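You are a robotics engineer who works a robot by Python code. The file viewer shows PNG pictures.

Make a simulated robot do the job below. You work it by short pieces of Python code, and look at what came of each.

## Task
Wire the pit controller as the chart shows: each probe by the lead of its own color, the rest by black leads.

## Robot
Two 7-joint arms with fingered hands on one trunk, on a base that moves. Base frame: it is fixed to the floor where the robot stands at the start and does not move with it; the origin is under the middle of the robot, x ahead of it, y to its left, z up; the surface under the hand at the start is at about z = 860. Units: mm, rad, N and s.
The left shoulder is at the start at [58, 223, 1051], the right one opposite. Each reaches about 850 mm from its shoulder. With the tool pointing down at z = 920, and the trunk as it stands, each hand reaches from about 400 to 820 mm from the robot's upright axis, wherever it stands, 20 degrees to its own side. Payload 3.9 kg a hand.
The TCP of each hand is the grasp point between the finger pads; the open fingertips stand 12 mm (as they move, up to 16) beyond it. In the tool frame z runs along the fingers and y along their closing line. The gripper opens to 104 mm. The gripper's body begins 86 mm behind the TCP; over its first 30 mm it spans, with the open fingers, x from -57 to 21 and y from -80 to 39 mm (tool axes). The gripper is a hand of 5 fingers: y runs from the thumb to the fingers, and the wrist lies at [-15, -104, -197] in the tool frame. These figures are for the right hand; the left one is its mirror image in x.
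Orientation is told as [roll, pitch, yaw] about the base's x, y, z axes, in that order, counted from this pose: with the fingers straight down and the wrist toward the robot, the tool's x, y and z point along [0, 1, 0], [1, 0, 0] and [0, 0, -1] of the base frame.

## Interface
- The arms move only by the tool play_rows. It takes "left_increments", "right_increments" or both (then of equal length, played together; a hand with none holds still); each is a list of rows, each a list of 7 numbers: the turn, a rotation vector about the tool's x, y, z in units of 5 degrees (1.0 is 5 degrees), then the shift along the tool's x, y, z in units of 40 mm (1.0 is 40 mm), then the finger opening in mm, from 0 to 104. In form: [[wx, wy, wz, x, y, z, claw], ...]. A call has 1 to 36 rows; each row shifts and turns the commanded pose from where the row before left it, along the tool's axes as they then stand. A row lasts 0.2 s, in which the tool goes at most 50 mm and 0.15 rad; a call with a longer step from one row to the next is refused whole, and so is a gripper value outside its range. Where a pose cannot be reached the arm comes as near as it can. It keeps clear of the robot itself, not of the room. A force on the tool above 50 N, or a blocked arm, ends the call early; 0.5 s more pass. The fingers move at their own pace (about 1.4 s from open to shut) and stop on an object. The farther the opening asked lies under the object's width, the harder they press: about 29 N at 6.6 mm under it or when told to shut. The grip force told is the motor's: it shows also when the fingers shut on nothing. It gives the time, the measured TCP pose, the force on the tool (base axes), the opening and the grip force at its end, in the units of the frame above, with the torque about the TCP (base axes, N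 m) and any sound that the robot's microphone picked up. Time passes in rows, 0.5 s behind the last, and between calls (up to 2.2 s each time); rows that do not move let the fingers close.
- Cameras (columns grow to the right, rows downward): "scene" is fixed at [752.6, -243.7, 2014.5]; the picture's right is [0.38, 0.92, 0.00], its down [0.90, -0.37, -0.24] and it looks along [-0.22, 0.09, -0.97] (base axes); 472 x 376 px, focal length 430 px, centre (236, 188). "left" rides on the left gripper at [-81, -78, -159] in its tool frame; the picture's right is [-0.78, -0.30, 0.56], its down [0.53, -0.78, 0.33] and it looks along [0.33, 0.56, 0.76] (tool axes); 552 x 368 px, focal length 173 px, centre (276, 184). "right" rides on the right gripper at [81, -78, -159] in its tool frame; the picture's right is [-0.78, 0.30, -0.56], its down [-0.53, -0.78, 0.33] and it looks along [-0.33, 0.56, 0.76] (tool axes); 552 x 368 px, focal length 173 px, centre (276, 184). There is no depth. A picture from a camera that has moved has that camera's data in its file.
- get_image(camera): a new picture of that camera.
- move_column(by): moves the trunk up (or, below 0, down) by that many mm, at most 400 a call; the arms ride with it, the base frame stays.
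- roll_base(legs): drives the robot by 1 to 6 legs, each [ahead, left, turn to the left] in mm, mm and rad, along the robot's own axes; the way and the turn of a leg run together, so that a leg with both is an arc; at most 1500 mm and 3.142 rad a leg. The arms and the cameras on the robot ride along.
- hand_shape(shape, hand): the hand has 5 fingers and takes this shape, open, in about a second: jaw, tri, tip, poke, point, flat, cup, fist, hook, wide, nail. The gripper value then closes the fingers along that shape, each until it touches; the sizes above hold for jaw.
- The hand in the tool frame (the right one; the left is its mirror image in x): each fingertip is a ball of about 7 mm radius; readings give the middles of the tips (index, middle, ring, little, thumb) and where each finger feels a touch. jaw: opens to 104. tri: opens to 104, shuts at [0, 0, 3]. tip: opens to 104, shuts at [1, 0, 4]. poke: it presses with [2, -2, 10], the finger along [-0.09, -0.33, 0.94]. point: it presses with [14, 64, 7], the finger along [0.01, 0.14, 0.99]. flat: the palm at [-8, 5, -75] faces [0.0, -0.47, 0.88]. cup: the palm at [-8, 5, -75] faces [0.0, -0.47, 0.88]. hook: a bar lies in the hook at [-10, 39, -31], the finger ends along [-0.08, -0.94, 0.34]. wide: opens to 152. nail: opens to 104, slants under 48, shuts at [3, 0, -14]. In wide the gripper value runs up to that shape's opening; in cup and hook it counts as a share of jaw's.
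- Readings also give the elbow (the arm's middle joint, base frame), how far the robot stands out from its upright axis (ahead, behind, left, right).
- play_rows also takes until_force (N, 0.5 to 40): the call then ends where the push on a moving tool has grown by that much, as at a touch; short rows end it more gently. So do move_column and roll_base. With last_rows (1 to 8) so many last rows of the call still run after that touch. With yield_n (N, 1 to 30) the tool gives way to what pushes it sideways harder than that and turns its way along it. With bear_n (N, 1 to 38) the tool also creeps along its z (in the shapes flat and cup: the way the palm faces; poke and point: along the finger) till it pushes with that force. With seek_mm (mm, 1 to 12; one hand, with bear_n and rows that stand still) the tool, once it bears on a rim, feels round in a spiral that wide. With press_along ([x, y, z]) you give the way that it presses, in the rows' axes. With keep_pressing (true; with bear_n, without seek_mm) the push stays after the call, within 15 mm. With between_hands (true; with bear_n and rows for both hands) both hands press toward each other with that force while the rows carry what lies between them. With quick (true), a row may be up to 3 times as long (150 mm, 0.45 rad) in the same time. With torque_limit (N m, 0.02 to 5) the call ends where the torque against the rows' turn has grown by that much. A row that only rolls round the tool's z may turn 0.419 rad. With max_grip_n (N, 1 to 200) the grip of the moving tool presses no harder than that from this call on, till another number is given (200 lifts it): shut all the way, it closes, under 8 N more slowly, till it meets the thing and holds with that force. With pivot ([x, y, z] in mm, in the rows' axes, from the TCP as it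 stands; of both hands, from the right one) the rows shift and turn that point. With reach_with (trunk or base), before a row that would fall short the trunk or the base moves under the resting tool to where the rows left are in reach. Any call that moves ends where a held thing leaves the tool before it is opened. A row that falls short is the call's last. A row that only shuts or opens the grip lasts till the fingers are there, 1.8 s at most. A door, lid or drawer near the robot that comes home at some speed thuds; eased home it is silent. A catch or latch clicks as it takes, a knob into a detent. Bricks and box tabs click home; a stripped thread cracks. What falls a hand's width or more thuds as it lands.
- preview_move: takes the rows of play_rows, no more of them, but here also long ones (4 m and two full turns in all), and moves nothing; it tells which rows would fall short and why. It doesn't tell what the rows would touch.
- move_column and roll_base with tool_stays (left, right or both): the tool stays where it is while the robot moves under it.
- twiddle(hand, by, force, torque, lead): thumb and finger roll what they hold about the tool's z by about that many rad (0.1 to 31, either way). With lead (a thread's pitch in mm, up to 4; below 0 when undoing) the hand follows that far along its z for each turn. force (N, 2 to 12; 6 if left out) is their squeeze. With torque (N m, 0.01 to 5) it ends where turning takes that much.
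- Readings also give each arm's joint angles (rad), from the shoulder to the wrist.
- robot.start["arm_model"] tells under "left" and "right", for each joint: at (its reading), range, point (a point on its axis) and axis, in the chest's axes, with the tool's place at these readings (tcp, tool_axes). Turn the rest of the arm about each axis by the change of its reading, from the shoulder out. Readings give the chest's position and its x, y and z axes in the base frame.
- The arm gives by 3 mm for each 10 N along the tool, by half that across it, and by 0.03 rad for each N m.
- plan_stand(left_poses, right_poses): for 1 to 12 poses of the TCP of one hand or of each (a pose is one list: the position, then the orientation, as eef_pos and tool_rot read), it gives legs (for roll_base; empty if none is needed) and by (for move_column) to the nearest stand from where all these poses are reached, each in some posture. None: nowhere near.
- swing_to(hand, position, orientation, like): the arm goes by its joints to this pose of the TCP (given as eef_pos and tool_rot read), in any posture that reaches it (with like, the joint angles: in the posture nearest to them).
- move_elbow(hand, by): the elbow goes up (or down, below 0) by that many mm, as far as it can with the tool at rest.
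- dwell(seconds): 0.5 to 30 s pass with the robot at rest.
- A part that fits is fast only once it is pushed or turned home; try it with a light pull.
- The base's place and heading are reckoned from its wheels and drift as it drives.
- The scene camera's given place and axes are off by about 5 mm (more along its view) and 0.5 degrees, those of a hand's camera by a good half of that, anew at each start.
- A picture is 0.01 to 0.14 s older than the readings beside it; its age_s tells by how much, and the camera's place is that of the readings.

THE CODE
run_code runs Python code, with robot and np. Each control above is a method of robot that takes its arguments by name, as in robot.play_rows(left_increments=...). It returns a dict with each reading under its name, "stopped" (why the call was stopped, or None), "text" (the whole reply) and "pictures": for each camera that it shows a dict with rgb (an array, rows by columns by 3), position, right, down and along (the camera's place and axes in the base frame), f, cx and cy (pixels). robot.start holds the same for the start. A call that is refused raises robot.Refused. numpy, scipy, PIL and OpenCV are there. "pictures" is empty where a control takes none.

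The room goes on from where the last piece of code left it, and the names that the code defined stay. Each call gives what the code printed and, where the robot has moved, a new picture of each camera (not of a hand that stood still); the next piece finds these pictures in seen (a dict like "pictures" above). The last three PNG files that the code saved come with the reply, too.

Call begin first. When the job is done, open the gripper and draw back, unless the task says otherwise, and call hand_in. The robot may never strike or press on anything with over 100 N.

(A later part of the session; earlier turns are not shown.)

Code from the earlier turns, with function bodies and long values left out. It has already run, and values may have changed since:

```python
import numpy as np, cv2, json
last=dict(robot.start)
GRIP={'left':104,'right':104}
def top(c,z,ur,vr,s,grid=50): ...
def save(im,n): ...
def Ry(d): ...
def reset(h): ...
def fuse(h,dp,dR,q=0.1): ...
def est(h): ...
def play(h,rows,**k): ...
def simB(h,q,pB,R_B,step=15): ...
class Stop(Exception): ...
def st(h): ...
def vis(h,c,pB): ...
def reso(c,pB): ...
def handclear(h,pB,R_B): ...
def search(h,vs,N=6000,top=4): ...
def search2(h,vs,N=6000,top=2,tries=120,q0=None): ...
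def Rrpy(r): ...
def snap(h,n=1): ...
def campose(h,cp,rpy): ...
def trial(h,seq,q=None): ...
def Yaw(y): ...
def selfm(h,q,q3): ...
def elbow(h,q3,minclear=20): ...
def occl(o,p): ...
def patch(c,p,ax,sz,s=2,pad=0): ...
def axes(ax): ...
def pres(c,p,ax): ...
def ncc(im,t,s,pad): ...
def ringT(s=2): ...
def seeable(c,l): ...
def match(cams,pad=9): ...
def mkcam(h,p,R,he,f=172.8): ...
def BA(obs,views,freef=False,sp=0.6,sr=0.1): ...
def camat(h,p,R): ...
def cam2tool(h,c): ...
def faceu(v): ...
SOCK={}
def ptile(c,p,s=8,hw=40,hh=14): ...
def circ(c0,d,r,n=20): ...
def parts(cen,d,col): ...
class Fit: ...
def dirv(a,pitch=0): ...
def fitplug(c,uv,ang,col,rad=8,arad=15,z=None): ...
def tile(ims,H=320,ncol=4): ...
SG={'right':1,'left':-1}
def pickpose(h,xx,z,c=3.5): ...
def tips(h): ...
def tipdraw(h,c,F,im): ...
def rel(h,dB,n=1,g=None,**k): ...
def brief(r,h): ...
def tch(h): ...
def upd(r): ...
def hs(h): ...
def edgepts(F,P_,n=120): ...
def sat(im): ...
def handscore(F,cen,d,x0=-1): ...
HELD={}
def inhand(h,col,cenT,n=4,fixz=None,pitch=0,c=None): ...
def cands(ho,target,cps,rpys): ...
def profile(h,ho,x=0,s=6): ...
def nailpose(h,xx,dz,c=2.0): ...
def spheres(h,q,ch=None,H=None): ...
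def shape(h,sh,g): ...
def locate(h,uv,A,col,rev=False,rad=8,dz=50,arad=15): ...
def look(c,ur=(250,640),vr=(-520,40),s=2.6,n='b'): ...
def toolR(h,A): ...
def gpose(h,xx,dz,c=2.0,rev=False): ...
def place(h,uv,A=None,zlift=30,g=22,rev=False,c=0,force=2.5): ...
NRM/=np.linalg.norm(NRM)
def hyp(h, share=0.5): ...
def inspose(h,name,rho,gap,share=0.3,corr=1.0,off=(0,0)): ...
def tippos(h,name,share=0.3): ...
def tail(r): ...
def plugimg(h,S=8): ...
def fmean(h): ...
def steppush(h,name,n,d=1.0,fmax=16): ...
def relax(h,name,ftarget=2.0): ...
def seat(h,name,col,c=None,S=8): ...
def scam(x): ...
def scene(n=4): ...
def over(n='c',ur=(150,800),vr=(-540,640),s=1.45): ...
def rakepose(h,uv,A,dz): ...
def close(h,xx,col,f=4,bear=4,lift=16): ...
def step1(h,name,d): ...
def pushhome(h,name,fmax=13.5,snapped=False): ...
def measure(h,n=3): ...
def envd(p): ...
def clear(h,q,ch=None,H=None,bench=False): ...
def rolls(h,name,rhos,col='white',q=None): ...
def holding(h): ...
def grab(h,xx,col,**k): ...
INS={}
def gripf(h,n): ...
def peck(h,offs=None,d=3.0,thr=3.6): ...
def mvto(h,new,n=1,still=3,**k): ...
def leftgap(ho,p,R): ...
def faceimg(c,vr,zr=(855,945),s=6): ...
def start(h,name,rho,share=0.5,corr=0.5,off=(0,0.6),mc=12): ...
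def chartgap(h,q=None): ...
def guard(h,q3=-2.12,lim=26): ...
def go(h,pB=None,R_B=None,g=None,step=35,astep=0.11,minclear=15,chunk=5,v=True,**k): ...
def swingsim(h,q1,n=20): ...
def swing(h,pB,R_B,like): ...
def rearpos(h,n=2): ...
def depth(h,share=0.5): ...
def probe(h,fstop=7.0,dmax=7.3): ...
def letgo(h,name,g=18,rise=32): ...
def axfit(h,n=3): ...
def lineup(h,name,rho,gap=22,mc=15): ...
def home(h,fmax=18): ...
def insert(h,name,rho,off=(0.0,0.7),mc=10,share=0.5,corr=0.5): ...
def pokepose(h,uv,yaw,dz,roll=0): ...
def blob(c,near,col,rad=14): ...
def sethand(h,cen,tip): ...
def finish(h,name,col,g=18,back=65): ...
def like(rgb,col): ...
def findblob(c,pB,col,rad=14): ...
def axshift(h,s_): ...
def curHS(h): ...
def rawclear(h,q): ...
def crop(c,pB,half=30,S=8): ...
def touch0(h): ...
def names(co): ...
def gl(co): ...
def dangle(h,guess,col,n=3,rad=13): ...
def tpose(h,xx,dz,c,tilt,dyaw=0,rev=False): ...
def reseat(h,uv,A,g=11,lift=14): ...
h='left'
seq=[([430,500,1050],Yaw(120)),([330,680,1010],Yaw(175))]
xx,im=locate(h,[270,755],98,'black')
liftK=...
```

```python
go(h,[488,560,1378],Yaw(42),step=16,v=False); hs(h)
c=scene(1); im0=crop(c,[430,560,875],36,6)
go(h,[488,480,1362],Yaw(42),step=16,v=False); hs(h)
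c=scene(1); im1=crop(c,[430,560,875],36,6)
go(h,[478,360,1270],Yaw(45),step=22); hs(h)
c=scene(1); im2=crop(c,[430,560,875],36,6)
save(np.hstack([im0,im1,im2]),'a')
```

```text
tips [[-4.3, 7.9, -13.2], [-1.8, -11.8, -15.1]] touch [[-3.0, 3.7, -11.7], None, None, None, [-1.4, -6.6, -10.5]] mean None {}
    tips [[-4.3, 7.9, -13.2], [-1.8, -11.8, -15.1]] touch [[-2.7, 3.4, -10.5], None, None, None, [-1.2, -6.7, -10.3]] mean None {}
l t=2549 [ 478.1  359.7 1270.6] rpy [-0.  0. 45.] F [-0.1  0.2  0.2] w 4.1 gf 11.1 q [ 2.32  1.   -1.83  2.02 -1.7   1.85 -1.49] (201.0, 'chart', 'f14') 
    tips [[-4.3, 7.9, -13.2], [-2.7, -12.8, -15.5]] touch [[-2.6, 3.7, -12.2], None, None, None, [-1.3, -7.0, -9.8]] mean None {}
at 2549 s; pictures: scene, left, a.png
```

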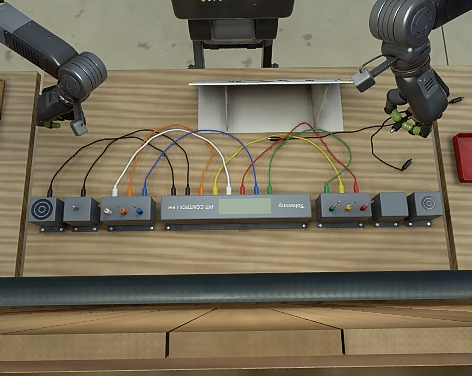

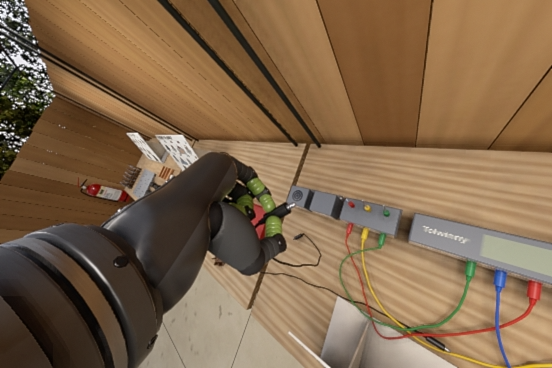

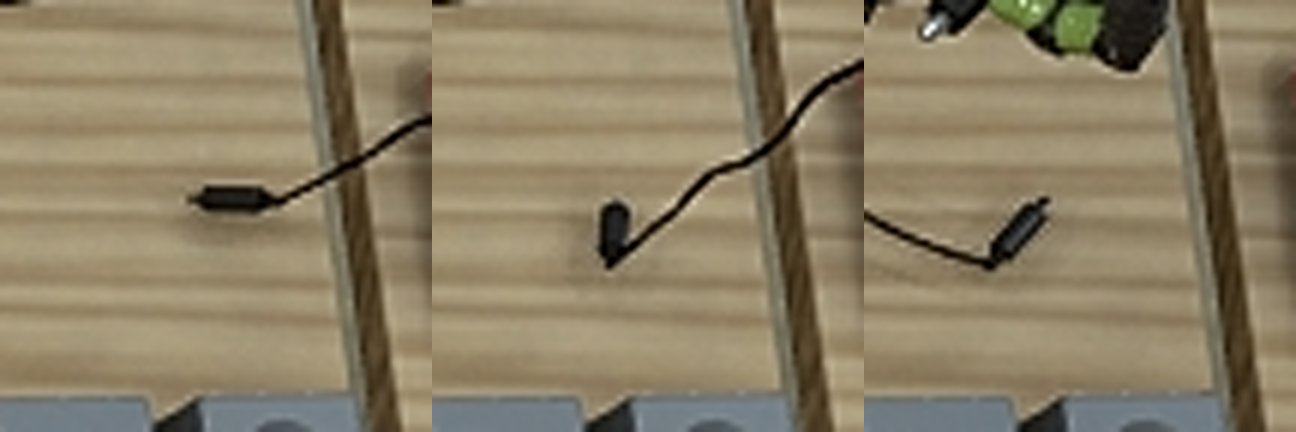

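```python
for p_,R_ in [([462,265,1160],Yaw(50)),([455,212,1040],Yaw(70)),([450,205,940],Yaw(82))]: go(h,p_,R_,step=24,v=False); hs(h)
st(h); measure(h); save(axfit(h),'a'); over('c',ur=(250,620),vr=(50,650),s=2.4)
```

```text
tips [[-4.3, 7.9, -13.2], [-2.9, -12.0, -15.1]] touch [[-2.6, 4.4, -12.1], None, None, None, [-0.5, -6.9, -8.9]] mean None {}
    tips [[-4.3, 7.9, -13.2], [-2.9, -12.0, -15.1]] touch [[-2.6, 3.9, -12.0], None, None, None, [-1.6, -7.2, -8.6]] mean None {}
    tips [[-3.6, 8.5, -13.8], [-3.9, -13.6, -15.7]] touch [[-3.9, 3.9, -11.7], None, None, None, [-2.6, -6.8, -8.7]] mean None {}
l t=2556 [450.9 205.2 939.9] rpy [-0.2 -0.1 82.1] F [ 0.2 -0.2  0.2] w 4.2 gf 11.7 q [ 1.64  0.33 -2.13  1.86 -1.77  1.68 -0.14] (49.3, 'chart', 'wrist') 
  inhand [ -8.67  -3.54 -14.05] yaw 2.5 tip [-32.15  -2.51 -14.05] score 1.47
  inhand [ -8.59  -3.53 -14.05] yaw 2.5 tip [-32.07  -2.49 -14.05] score 1.48
  inhand [ -8.73  -3.49 -14.05] yaw 2.3 tip [-32.21  -2.54 -14.05] score 1.48
  touch [[-4.6, 3.9, -12.4], [-2.0, -7.4, -8.8]] tips [[-3.6, 8.5, -13.8], [-3.9, -13.6, -15.7]] za -11.0 zb -12.0 -> [ -7.4  -2.3 -11.6]
  axial shift 1.5 cen [ -8.9  -2.2 -11.6] tip [-32.4  -1.2 -11.6]
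at 2558 s; pictures: scene, left, a.png, c.png
```

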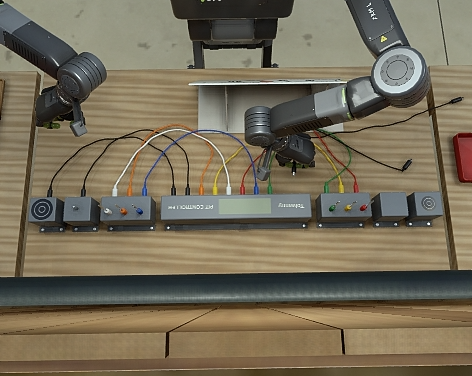

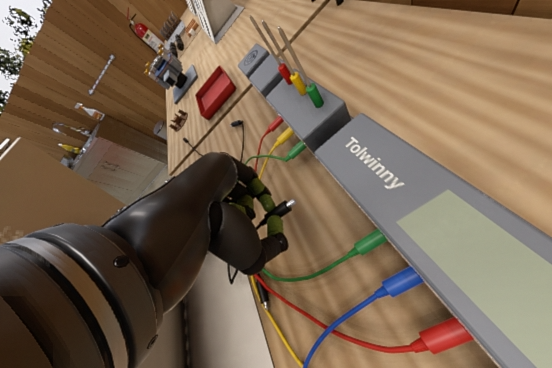

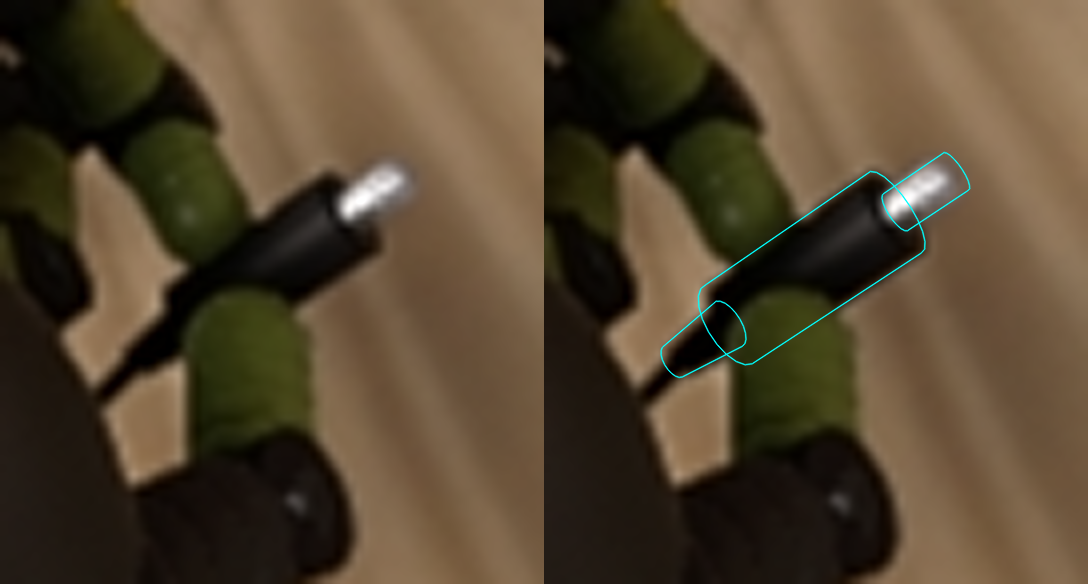

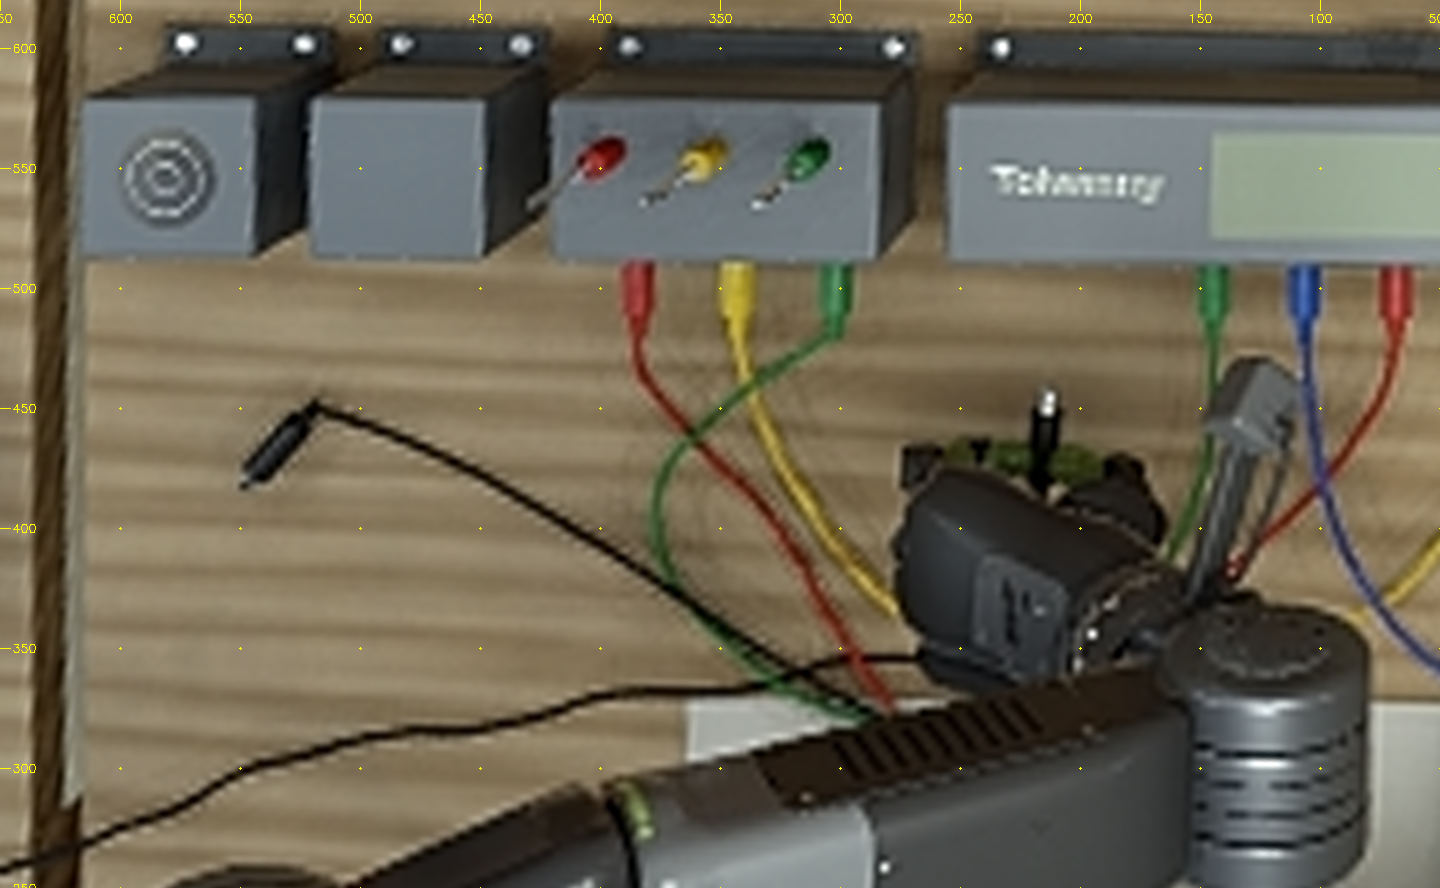

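```python
go(h,*gpose(h,np.r_[442,222,-8],30,0),step=15,v=False)
place(h,[442,222],-8,zlift=45)
c=snap(h,3); save(top(c,866,(360,530),(120,330),5,grid=20),'a')
```

```text
l t=2562 [438.4 221.5 857.7] rpy [-0.1  0.3 82.1] F [-0.7 -0.5 -0.9] w 4.3 gf 12.2 q [ 1.48  0.33 -2.22  1.78 -1.92  1.57 -0.1 ] (28.8, 'table', 'f0') stopped in row 5 (left hand): the force on the tool changed by as much as was asked; the commanded pose now lies on the row's line, as far along as the tool got
    tips [[-2.0, 18.0, -13.6], [-3.5, -18.4, -15.4]] touch None mean None {}
at 2565 s; pictures: scene, left, a.png
```

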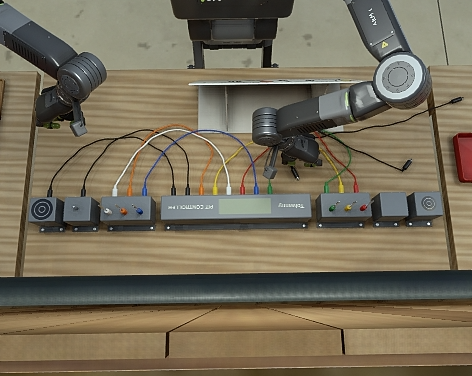

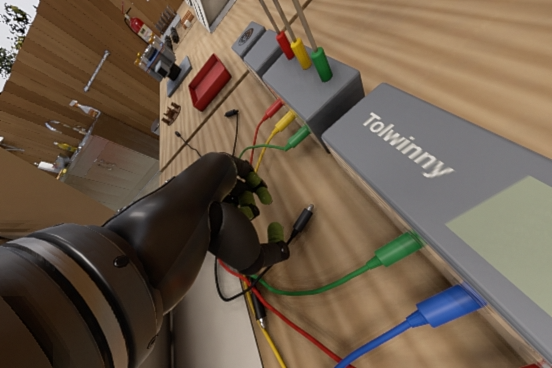

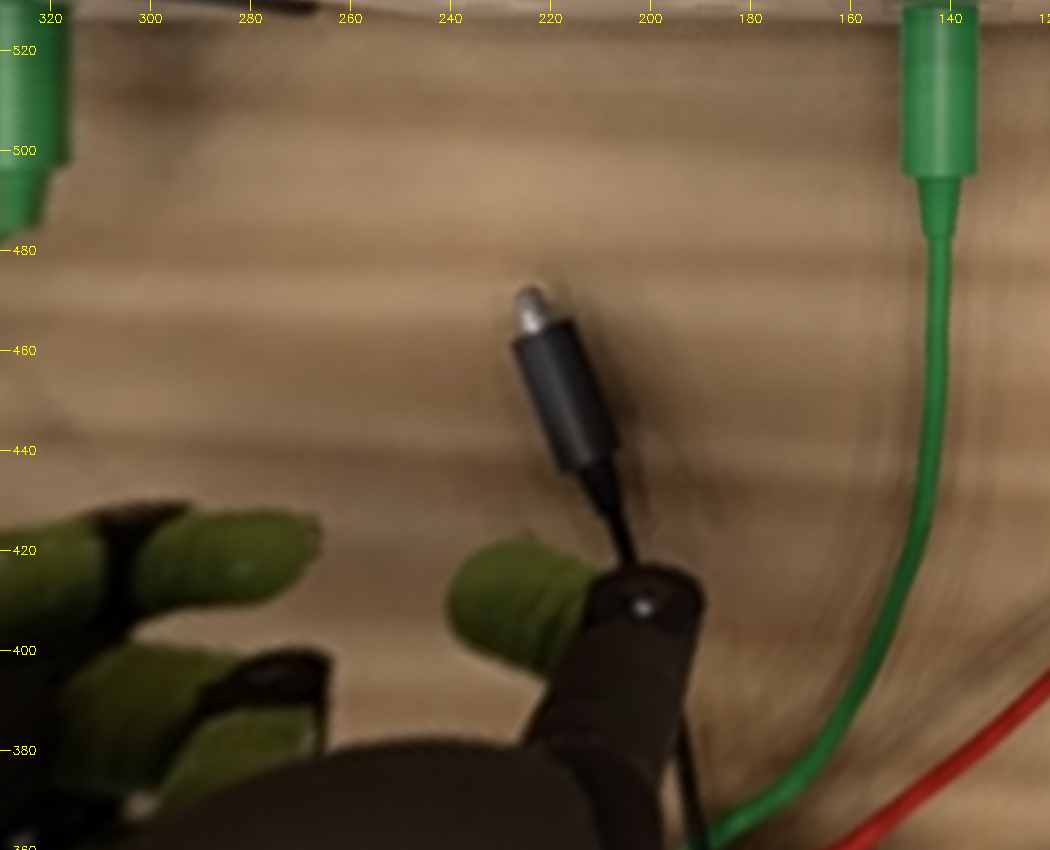

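```python
xx,im=locate(h,[451,217],19,'black'); save(im,'b')
grab(h,xx,'black',c=3,mc=7); gripf(h,12); hs(h)
go(h,[452,200,905],Yaw(96),step=15,v=False); rolls(h,'cPOWER',[22]); 
im=lineup(h,'cPOWER',22); save(im,'a'); hs(h)
```

```text
plug [459.2 209.8  40.9] score 16.49
l t=2572 [454.9 206.5 853.9] rpy [  0.3   0.1 130.8] F [ 0.8 -0.2  1.5] w 21.2 gf 0.0 q [ 1.37  0.29 -2.02  1.37 -1.5   1.66  0.26] (24.7, 'table', 'f0') stopped in row 6 (left hand): the force on the tool changed by as much as was asked; the commanded pose now lies on the row's line, as far along as the tool got
    tips [[-3.1, 18.4, -13.0], [-1.8, -18.5, -14.8]] touch [[-6.3, 13.8, -5.9], None, None, None, None] mean None {}
    tips [[-3.2, 10.4, -13.8], [-3.5, -13.5, -14.8]] touch [[-4.5, 7.8, -11.1], None, None, None, [-1.8, -6.6, -15.2]] mean [-0.1  0.4  1.7] {}
l t=2575 [454.5 205.4 866.5] rpy [  0.3   0.  130.9] F [ 0.5  0.4 -0.5] w 7.5 gf 5.1 q [ 1.39  0.3  -2.01  1.4  -1.49  1.68  0.27] (35.4, 'chart', 'upper') 
    tips [[-3.3, 10.2, -12.8], [-3.5, -13.5, -14.8]] touch [[-3.6, 4.9, -14.3], None, None, None, [-2.5, -7.0, -14.1]] mean None {}
    tips [[-4.2, 8.6, -14.2], [-2.3, -13.2, -15.3]] touch [[-4.5, 3.5, -13.8], None, None, None, [-2.7, -8.4, -14.8]] mean [ 0.1  0.2 -0.1] {}
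   (elbow up 19)
  cPOWER 22 True (14.1, 'dev', 'f4') 0.45 [ 1.55  0.41 -2.1   1.61 -1.71  1.28 -0.32] {'table': 25, 'probe': 59, 'chart': 74, 'plug': 8}
l t=2579 [473.  173.  886.5] rpy [-0.2 22.1 89.5] F [ 0.7  0.1 -0.5] w 6.0 gf 11.9 q [ 1.56  0.45 -2.12  1.76 -1.77  1.28 -0.2 ] (26.6, 'plug', 'f14') 
  inhand [ -0.01  -1.54 -13.85] yaw 2.5 tip [-23.49  -0.53 -13.85] score 1.12
  inhand [ -0.21  -2.03 -13.85] yaw 4.4 tip [-23.64  -0.22 -13.85] score 1.10
  inhand [ -0.26  -2.15 -13.85] yaw 5.0 tip [-23.67  -0.1  -13.85] score 1.11
  touch [[-3.8, 4.0, -13.9], [-2.8, -7.8, -14.8]] tips [[-4.2, 8.6, -14.2], [-2.9, -12.8, -14.6]] za -13.8 zb -14.4 -> [ -0.4  -2.1 -14.2]
  axial shift 1.0 cen [ -1.4  -2.  -14.2] tip [-24.8  -0.4 -14.2]
    tips [[-4.2, 8.6, -14.2], [-2.9, -12.8, -14.6]] touch [[-3.5, 3.8, -14.0], None, None, None, [-2.5, -8.2, -14.3]] mean [ 0.1  0.2 -0.3] {}
at 2581 s; pictures: scene, left, b.png, a.png
```

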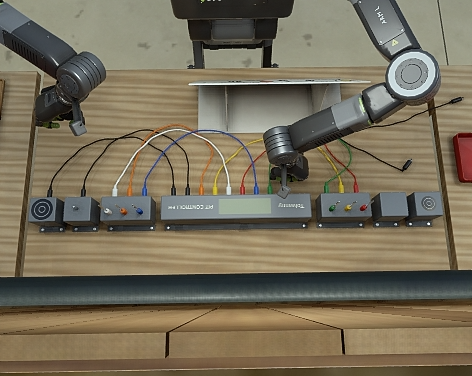

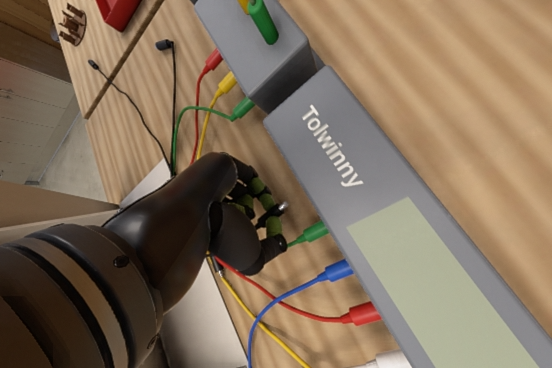

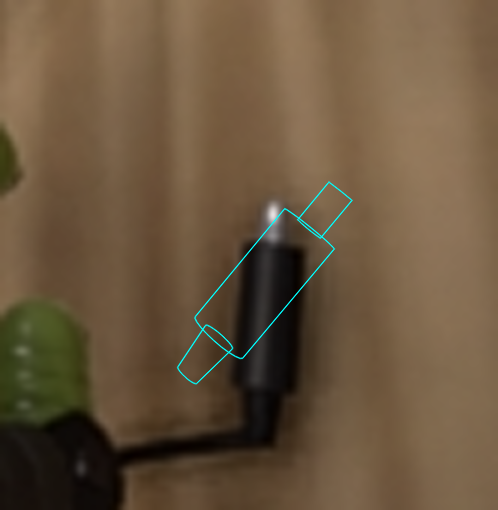

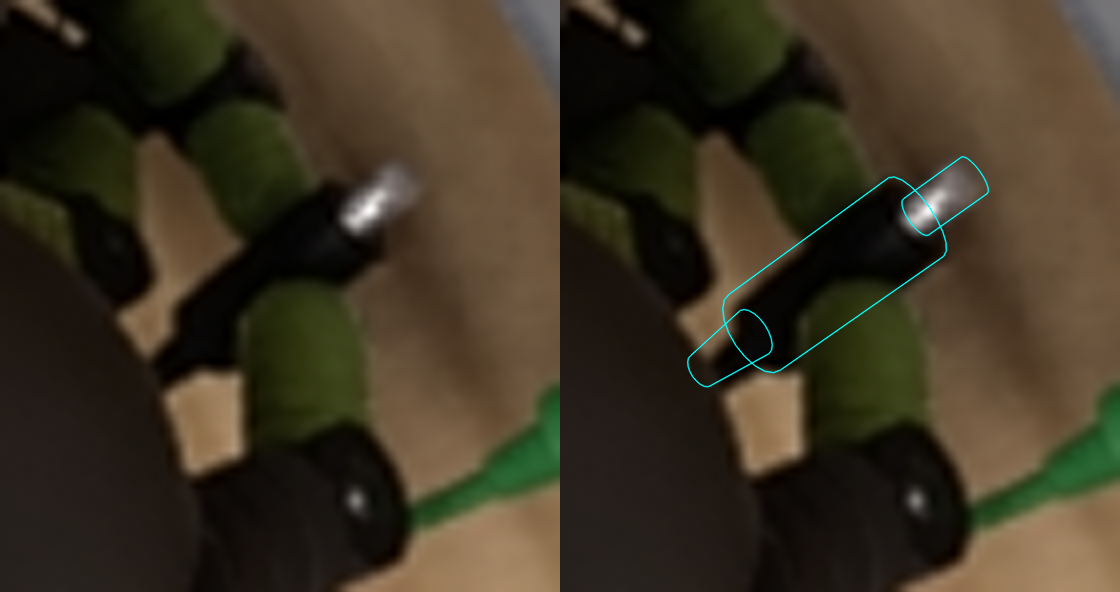

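```python
go(h,[452,200,905],Yaw(110),step=15,v=False)
go(h,*gpose(h,np.r_[448,205,55],25,0),step=15,v=False)
place(h,[448,205],55,zlift=45); upd(robot.dwell(seconds=3))
c=snap(h,3); save(top(c,866,(360,530),(120,330),5,grid=20),'a')
```

```text
l t=2586 [446.3 202.5 852.3] rpy [ -0.   -0.2 145. ] F [-1.3 -0.7  2.9] w 5.9 gf 12.2 q [ 1.41  0.28 -2.09  1.33 -1.31  1.58  0.41] (22.8, 'table', 'f0') 
    tips [[-2.2, 19.2, -13.4], [-3.8, -18.8, -14.1]] touch None mean None {}
at 2592 s; pictures: scene, left, a.png
```

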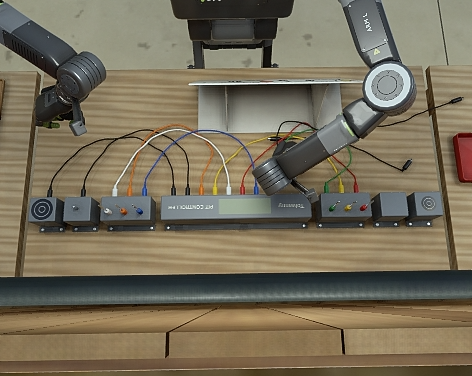

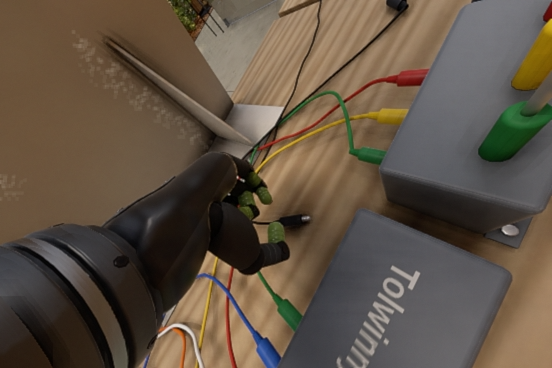

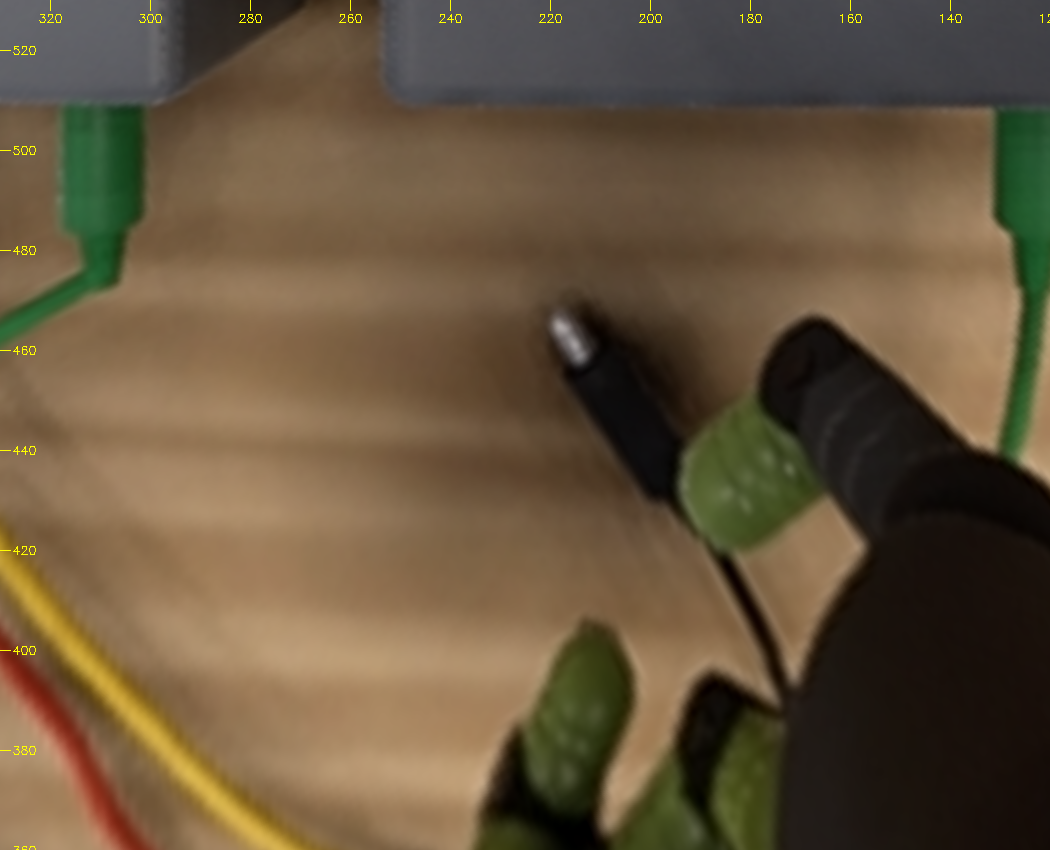

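```python
def locate2(h,uv,A,col,rad=8,arad=15):
    xx=np.r_[uv,A]; p,R=gpose(h,xx,50,c=18); go(h,p,R,v=False)
    c=snap(h,3); xx,sc,im=fitplug(c,uv,A,col,rad=rad,arad=arad); print('  plug',xx.round(1),'score %.2f'%sc); return xx,sc,im
xx,sc,im=locate2(h,[447,205],34,'black'); save(im,'b')
if sc>50:
    grab(h,xx,'black',c=3,mc=7); gripf(h,12); hs(h)
    go(h,[452,195,905],Yaw(100),step=15,v=False)
    im=lineup(h,'cPOWER',22); save(im,'a'); hs(h)
```

```text
plug [447.  203.9  33.5] score 35.70
at 2593 s; pictures: scene, left, b.png
```

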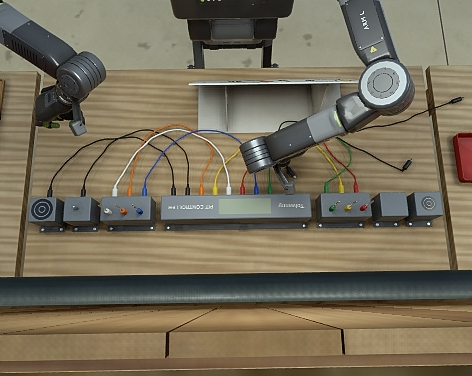

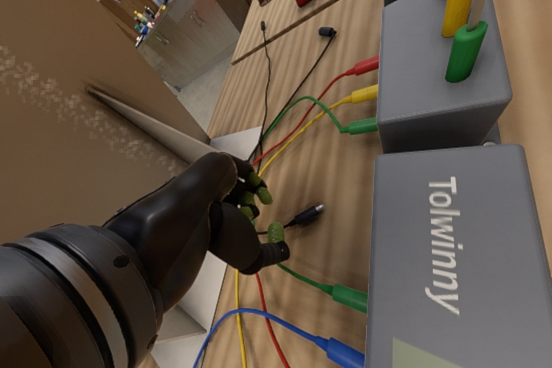

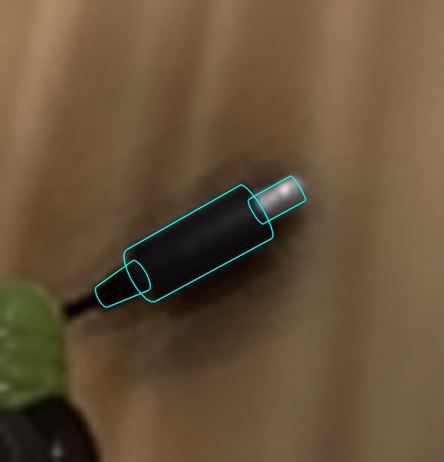

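```python
grab(h,xx,'black',c=3,mc=7); gripf(h,12); hs(h)
go(h,[452,195,905],Yaw(100),step=15,v=False)
im=lineup(h,'cPOWER',22); save(im,'a'); hs(h)
```

```text
l t=2596 [441.8 201.  853.8] rpy [ -0.2   0.2 123.6] F [0.2 0.7 0.2] w 22.3 gf 0.0 q [ 1.45  0.25 -2.15  1.47 -1.47  1.57  0.24] (23.9, 'table', 'f0') stopped in row 6 (left hand): the force on the tool changed by as much as was asked; the commanded pose now lies on the row's line, as far along as the tool got
    tips [[-1.4, 18.2, -14.2], [-1.8, -18.8, -15.1]] touch [[-5.6, 13.4, -6.2], None, None, None, None] mean None {}
    tips [[-4.3, 9.2, -14.0], [-3.3, -13.5, -15.5]] touch [[-5.0, 9.0, -10.6], None, None, None, [-3.4, -7.5, -15.3]] mean [-0.1  0.4  1.6] {}
l t=2600 [441.6 201.4 867.1] rpy [ -0.3   0.2 123.6] F [-0.5  1.1  0.8] w 7.4 gf 4.7 q [ 1.48  0.26 -2.15  1.5  -1.45  1.59  0.25] (38.8, 'table', 'f0') 
    tips [[-2.9, 9.8, -14.6], [-3.3, -13.5, -15.5]] touch [[-3.8, 5.1, -14.3], None, None, None, [-3.2, -6.3, -15.2]] mean None {}
    tips [[-3.7, 7.8, -13.0], [-3.3, -13.5, -15.5]] touch [[-4.1, 3.6, -14.2], None, None, None, [-2.8, -7.1, -14.2]] mean [-0.2  0.5 -0.3] {}
l t=2604 [474.4 172.9 886.6] rpy [ 0.1 21.9 89.7] F [ 1.  -0.3 -0.4] w 5.8 gf 12.1 q [ 1.56  0.44 -2.11  1.75 -1.75  1.3  -0.21] (25.7, 'plug', 'f14') 
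  inhand [ -4.26  -0.93 -14.15] yaw -6.3 tip [-27.61  -3.52 -14.15] score 1.49
  inhand [ -4.25  -0.93 -14.15] yaw -6.4 tip [-27.6   -3.56 -14.15] score 1.49
  inhand [ -4.19  -0.88 -14.15] yaw -6.5 tip [-27.53  -3.55 -14.15] score 1.48
  touch [[-4.0, 4.3, -14.1], [-2.6, -8.1, -14.5]] tips [[-3.7, 7.8, -13.0], [-3.3, -13.5, -15.5]] za -16.5 zb -14.4 -> [ -4.8  -1.4 -15.1]
  axial shift 1.75 cen [ -6.5  -1.6 -15.1] tip [-29.9  -4.3 -15.1]
    tips [[-3.7, 7.8, -13.0], [-3.3, -13.5, -15.5]] touch [[-4.0, 3.9, -14.0], None, None, None, [-2.3, -8.4, -14.6]] mean [ 0.1 -0.1 -0.2] {}
at 2605 s; pictures: scene, left, a.png
```

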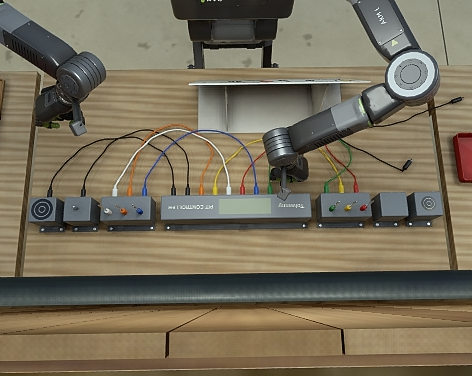

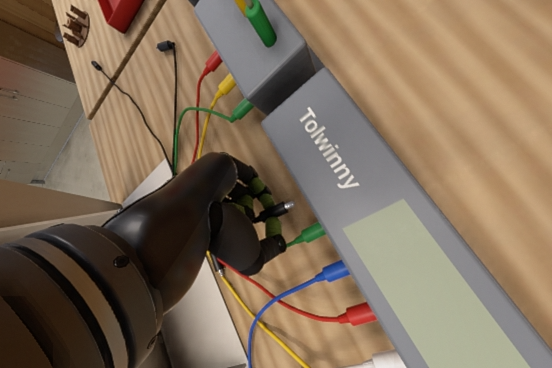

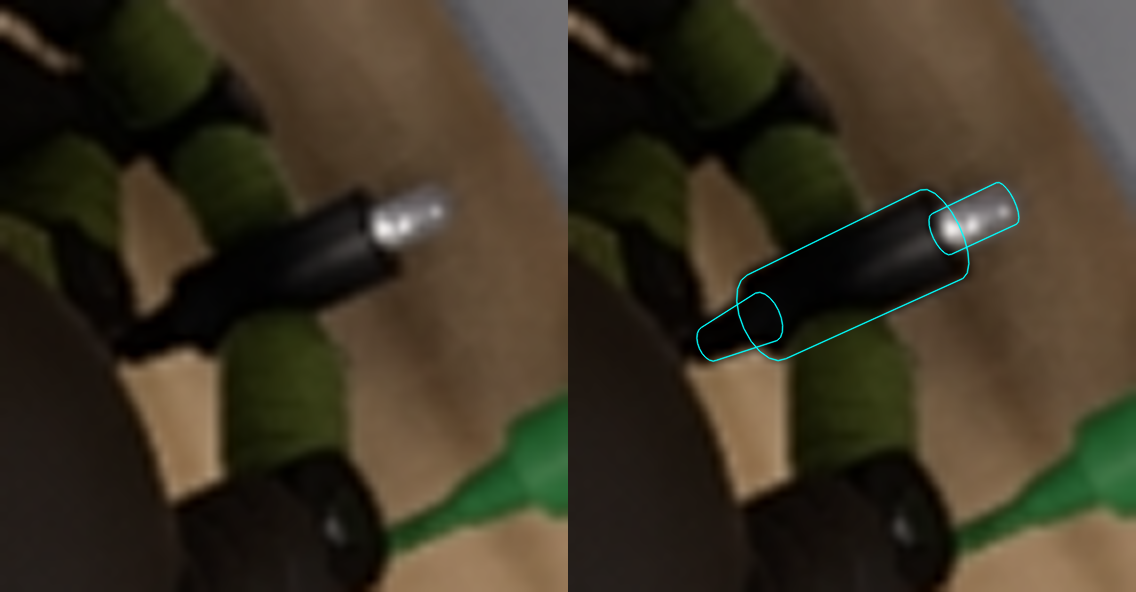

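```python
ok=insert(h,'cPOWER',22,off=(0.4,0.2)); print(ok)
if ok: finish(h,'cPOWER','black',g=18); over('c',ur=(250,620),vr=(50,650),s=2.4)
```

```text
end clearance (21.0, 'plug', 'f14') 0.46
   c [-3.  0.  0.] F [ 0.2 -0.2 -0.2] w 5.7 
   c [-1.  0.  0.] F [-0.1 -0.1 -0.1] w 5.7 
   c [0.4 0.  0. ] F [-0.5  0.2  0. ] w 5.7 
   c [1.8 0.  0. ] F [-2.5  0.6 -0.4] w 5.7 
   c [3.2 0.  0. ] F [-3.6  0.6 -0.3] w 5.7 
   c [4.6 0.  0. ] F [-5.   0.6  0.4] w 5.7 
   c [6. 0. 0.] F [-5.8  0.5 -0.3] w 5.7 
  hand depth 2.1 slip 0.0 -> pin 2.1
   c [-2.5  0.   0. ] F [ 0.3 -0.1  0.1] w 5.7 
  RIM
   c [-4.  0.  0.] F [0.1 0.2 0. ] w 5.7 
False
at 2617 s; pictures: scene, left
```

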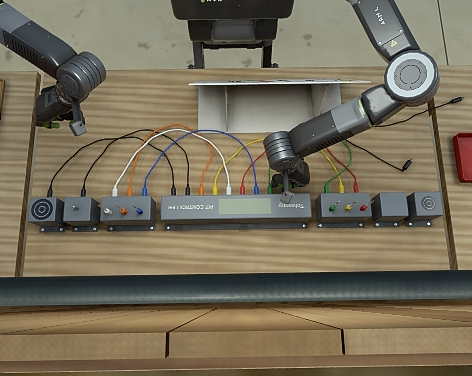

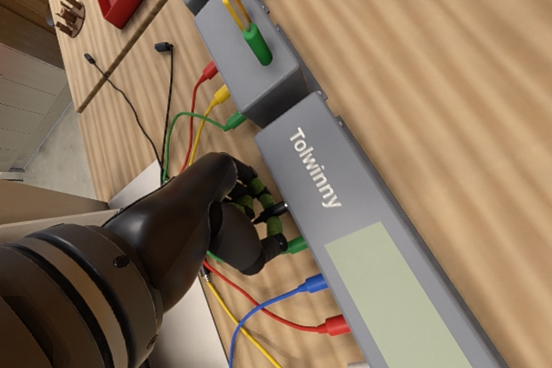

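```python
print(tippos(h,'cPOWER',0.5))
ok=peck(h,offs=[(1.5,0),(-1.5,0),(0,1.5),(0,-1.5),(3,0),(-3,0),(1.5,1.5),(-1.5,1.5),(1.5,-1.5),(-1.5,-1.5)],d=3.0,thr=2.6); print(ok)
```

```text
[-5.68  0.72  0.27]
   c [ 3.   0.2 -1.5] F [-3.2 -0.2  0.2] w 5.7 
   c [ 3.  -0.2  1.5] F [-4.1 -0.3 -0.4] w 5.6 
   c [3.  1.5 0.2] F [-6.8  0.9 -0.6] w 5.0 
   c [ 3.  -1.5 -0.2] F [-3.1 -0.1  0.5] w 5.0 
   c [ 3.   0.3 -3. ] F [-5.8  0.7 -0.3] w 4.9 
   c [ 3.  -0.3  3. ] F [-3.5 -0.3 -0.4] w 4.9 
   c [ 3.   1.7 -1.3] F [-6.   0.3  0.3] w 4.9 
   c [3.  1.3 1.7] F [-6.5  0.7  0.1] w 4.9 
   c [ 3.  -1.3 -1.7] F [-7.3  0.9  0. ] w 5.1 
   c [ 3.  -1.7  1.3] F [-4.   0.4 -0.4] w 5.1 
   c [-4.  0.  0.] F [-0.1 -0.2 -0.4] w 5.1 
False
at 2645 s; pictures: scene
```

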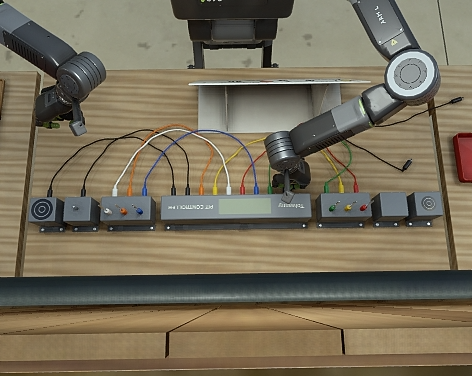

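```python
mvto(h,[-3,-0.8,0.6],still=0); r0=rearpos(h)
for d_ in (1,3,4.4,5.8,7.2,8.5):
    f_=mvto(h,[d_,-0.8,0.6],n=2 if d_<4 else 1); print('      depth %.1f'%depth(h))
    if -f_[0]>8: break
print('slip',r0-rearpos(h))
```

```text
c [ 1.  -0.8  0.6] F [-2.4 -1.1  0.6] w 4.6 
      depth -0.0
   c [ 3.  -0.8  0.6] F [-3.7 -1.2  0.3] w 4.5 
      depth 0.3
   c [ 4.4 -0.8  0.6] F [-5.2 -1.1  0.7] w 4.5 
      depth 0.6
   c [ 5.8 -0.8  0.6] F [-6.3 -0.7  0.5] w 4.5 
      depth 2.6
   c [ 7.2 -0.8  0.6] F [-6.9 -0.6  0.5] w 4.5 
      depth 2.9
   c [ 8.5 -0.8  0.6] F [-8.5 -0.6 -0. ] w 4.5 
      depth 2.8
slip 1.5
at 2652 s; pictures: scene, left
```

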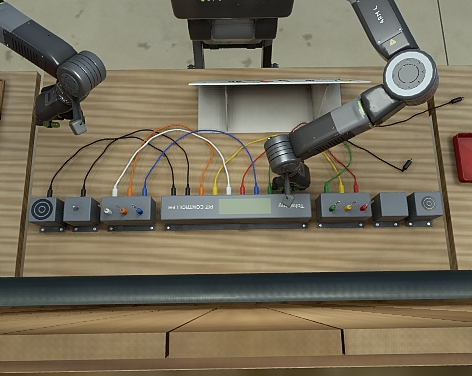

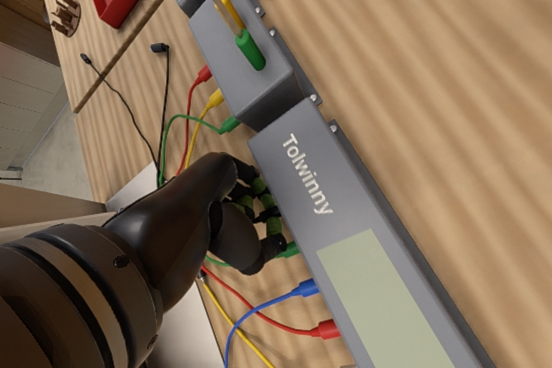

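```python
mvto(h,[-4,-0.8,0.6],n=4)
go(h,*inspose(h,'cPOWER',22,22,corr=0),step=10,v=False)
def touchline(h,n=8):
    T=[]
    for i in range(n):
        play(h,[[0,0,0,0,0,0,GRIP[h]]]); t=last[h+'_touch']; T.append([t[0],t[4]])
    T=np.mean(T,0); dd=T[0]-T[1]; print('  touch',T.round(1).tolist(),'yaw by contacts %.1f'%np.degrees(np.arctan2(-dd[0]*SG[h],dd[1]))); return T
measure(h); save(axfit(h),'a'); T=touchline(h)
```

```text
c [-4.  -0.8  0.6] F [ 1.  -0.3 -0.2] w 4.5 
  inhand [ -6.1   -1.76 -15.11] yaw -1.6 tip [-29.59  -2.42 -15.11] score 1.50
  inhand [ -6.17  -1.65 -15.11] yaw -2.2 tip [-29.65  -2.55 -15.11] score 1.50
  inhand [ -6.15  -1.72 -15.11] yaw -1.8 tip [-29.64  -2.48 -15.11] score 1.48
  touch [[-5.0, 4.2, -13.8], [-5.1, -7.7, -14.8]] tips [[-4.6, 7.8, -14.1], [-5.1, -13.4, -15.3]] za -15.7 zb -14.4 -> [ -6.   -1.6 -14.9]
  axial shift 1.75 cen [ -7.8  -1.6 -14.9] tip [-31.2  -2.4 -14.9]
  touch [[-5.1, 3.8, -14.0], [-4.4, -8.0, -15.0]] yaw by contacts -3.1
at 2658 s; pictures: scene, left, a.png
```

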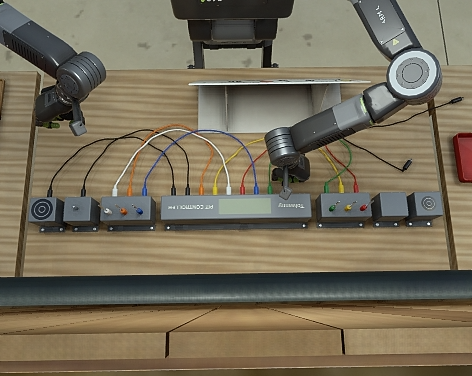

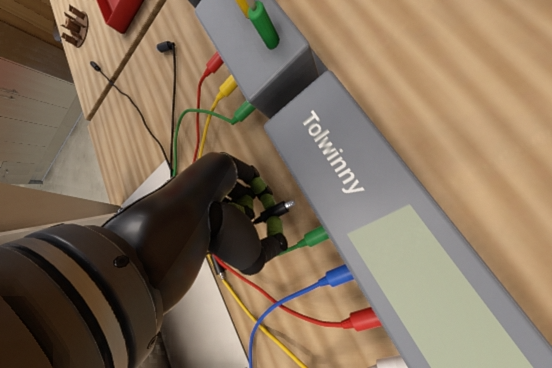

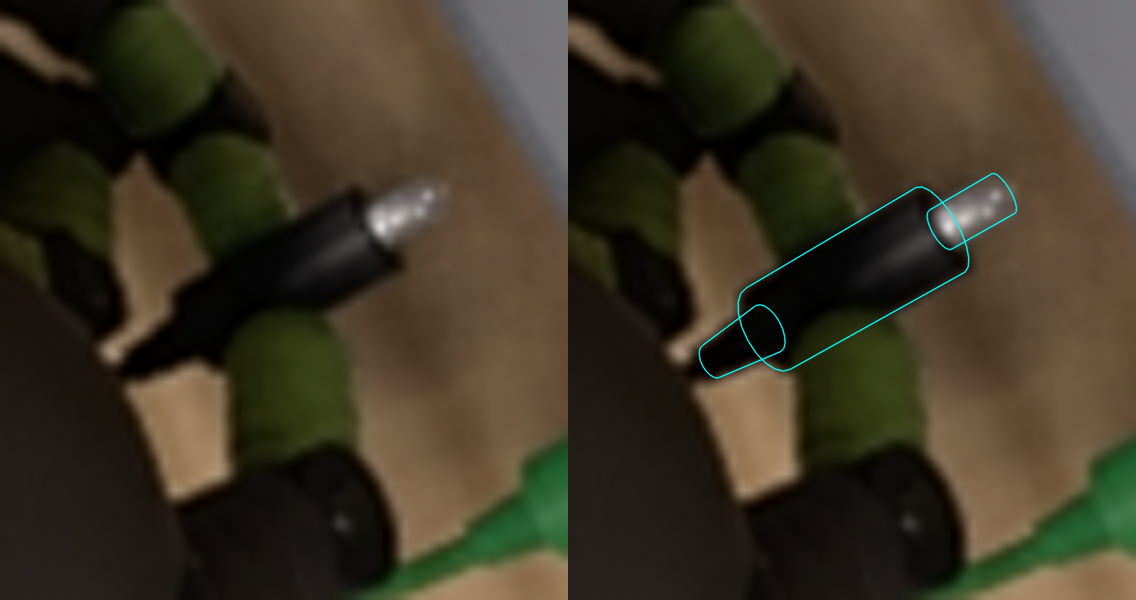

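```python
axshift(h,-0.3)
start(h,'cPOWER',22,0.2,0.8,(0.4,0.3),10); print(tippos(h,'cPOWER',0.2))
dp=probe(h,fstop=8)
```

```text
end clearance (20.2, 'plug', 'f14') 0.46
   c [-3.  0.  0.] F [-0.1  0.  -0. ] w 4.5 
[-2.92  0.29  0.64]
   c [-1.  0.  0.] F [-0.1 -0.  -0.1] w 4.5 
   c [0.4 0.  0. ] F [-0.7  0.8  0.4] w 4.8 
   c [1.8 0.2 0. ] F [-2.5  0.5  0.5] w 4.8 
   c [3.2 0.2 0. ] F [-3.8  0.6 -0. ] w 4.9 
   c [4.6 0.2 0. ] F [-5.   0.9  0.3] w 4.9 
   c [6.  0.4 0. ] F [-5.4  1.1  0.3] w 4.9 
  hand depth 3.3 slip 1.0 -> pin 2.3
at 2667 s; pictures: scene, left
```

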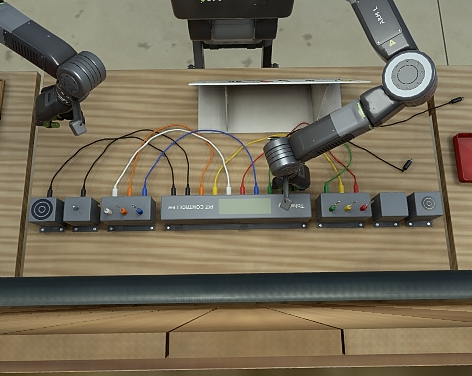

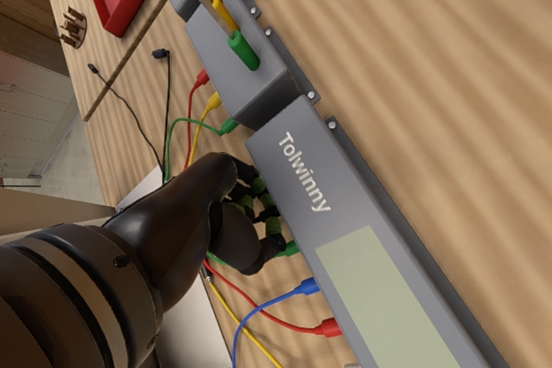

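```python
ok=home(h,fmax=17); print(ok,'depth',depth(h))
```

```text
c [7.3 0.6 0. ] F [-7.2  1.3  0.1] w 4.9 
   c [8.6 0.8 0. ] F [-9.   1.1  0. ] w 4.9 
   c [9.9 1.  0. ] F [-9.4  0.4  0.3] w 4.9 
   c [11.2  1.   0. ] F [-10.7   0.4   0.4] w 4.9 
   c [12.5  1.   0. ] F [-12.5   0.7   0.1] w 4.9 
   c [13.8  1.   0. ] F [-14.4   0.6  -0.4] w 4.9 
   c [15.1  1.   0. ] F [-16.2   1.1   0.2] w 4.8 
   c [16.4  1.2  0. ] F [-16.6   0.7  -0.4] w 4.8 
   c [17.7  1.2  0. ] F [-17.    0.6  -1. ] w 4.8 
False depth 10.679493298138066
at 2676 s; pictures: scene, left
```

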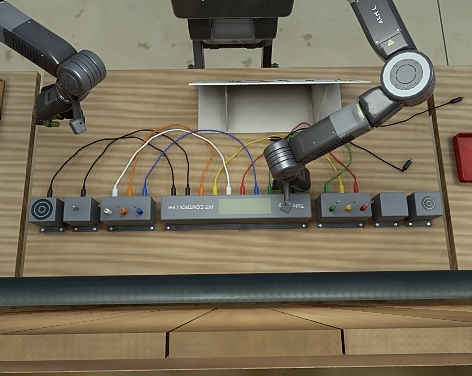

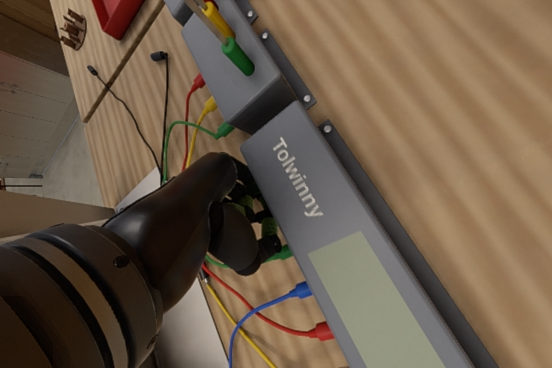

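```python
print('rear',rearpos(h,3)); hs(h); st(h)
c=snap(h,4); p_,R_=est(h); F=Fit(c,p_+R_@HELD[h]['cen'],'black',half=30,S=9)
save(np.hstack([F.im,F.draw(SOCK['cPOWER']-NRM*14,NRM)]),'a')
```

```text
rear -5.0
    tips [[-3.5, 7.5, -14.5], [1.5, -11.0, -15.9]] touch [[-2.7, 5.7, -14.5], None, None, None, [1.2, -7.1, -15.8]] mean [-17.    0.6  -1. ] {}
l t=2676 [505.4 176.5 885.5] rpy [-0.  21.8 91. ] F [-18.2   1.3  -0.3] w 4.8 gf 23.2 q [ 1.55  0.42 -2.1   1.61 -1.71  1.28 -0.3 ] (19.9, 'dev', 'f4')
at 2676 s; pictures: a.png
```

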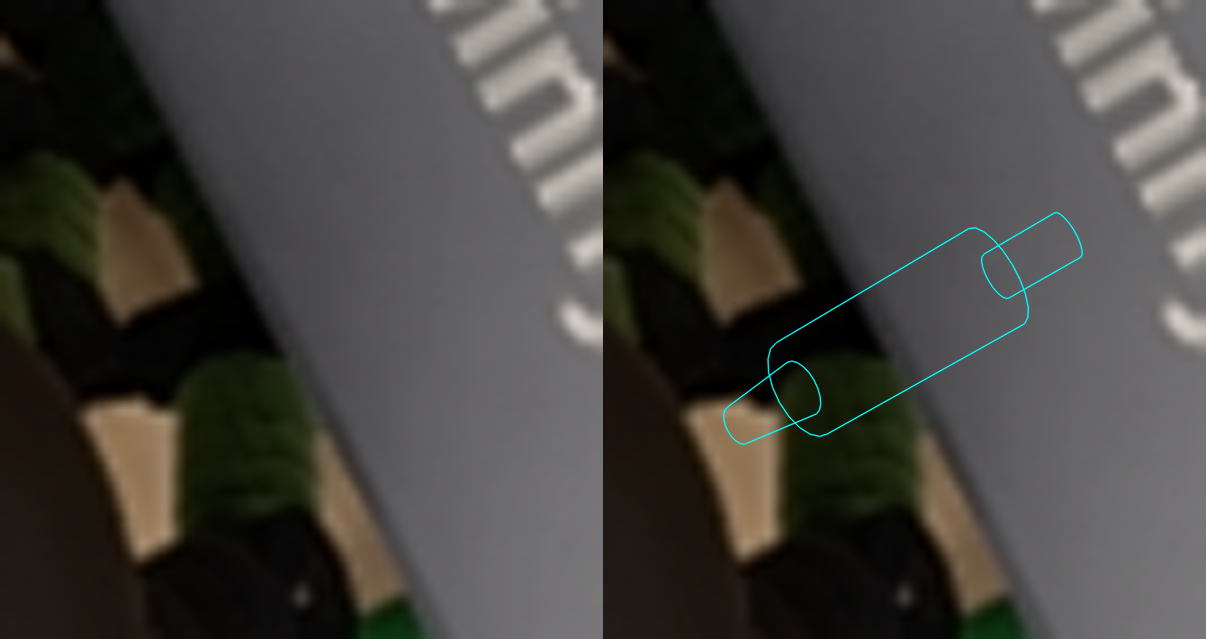

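```python
S=INS[h]
for d_ in (14,10,7,4): 
    f_=mvto(h,[d_,1.0,0],n=2)
    if -f_[0]<1.5: break
hs(h); print('depth',depth(h),'rear',rearpos(h,3))
c=snap(h,4); p_,R_=est(h); F=Fit(c,p_+R_@HELD[h]['cen'],'black',half=30,S=9)
save(np.hstack([F.im,F.draw(SOCK['cPOWER']-NRM*14,NRM)]),'a')
```

```text
c [14.  1.  0.] F [-10.5   0.9  -1.3] w 4.8 
   c [10.  1.  0.] F [-5.7  0.5 -1.4] w 4.8 
   c [7. 1. 0.] F [-2.4 -0.  -0.8] w 4.7 
   c [4. 1. 0.] F [ 2.8 -1.6 -1.1] w 4.5 
    tips [[-3.5, 7.5, -14.5], [-3.1, -11.5, -15.9]] touch [[-4.2, 4.3, -13.7], None, None, None, [-2.1, -7.6, -15.0]] mean [ 2.8 -1.6 -1.1] {}
depth 6.548992136051385 rear -2.0
at 2680 s; pictures: scene, left, a.png
```

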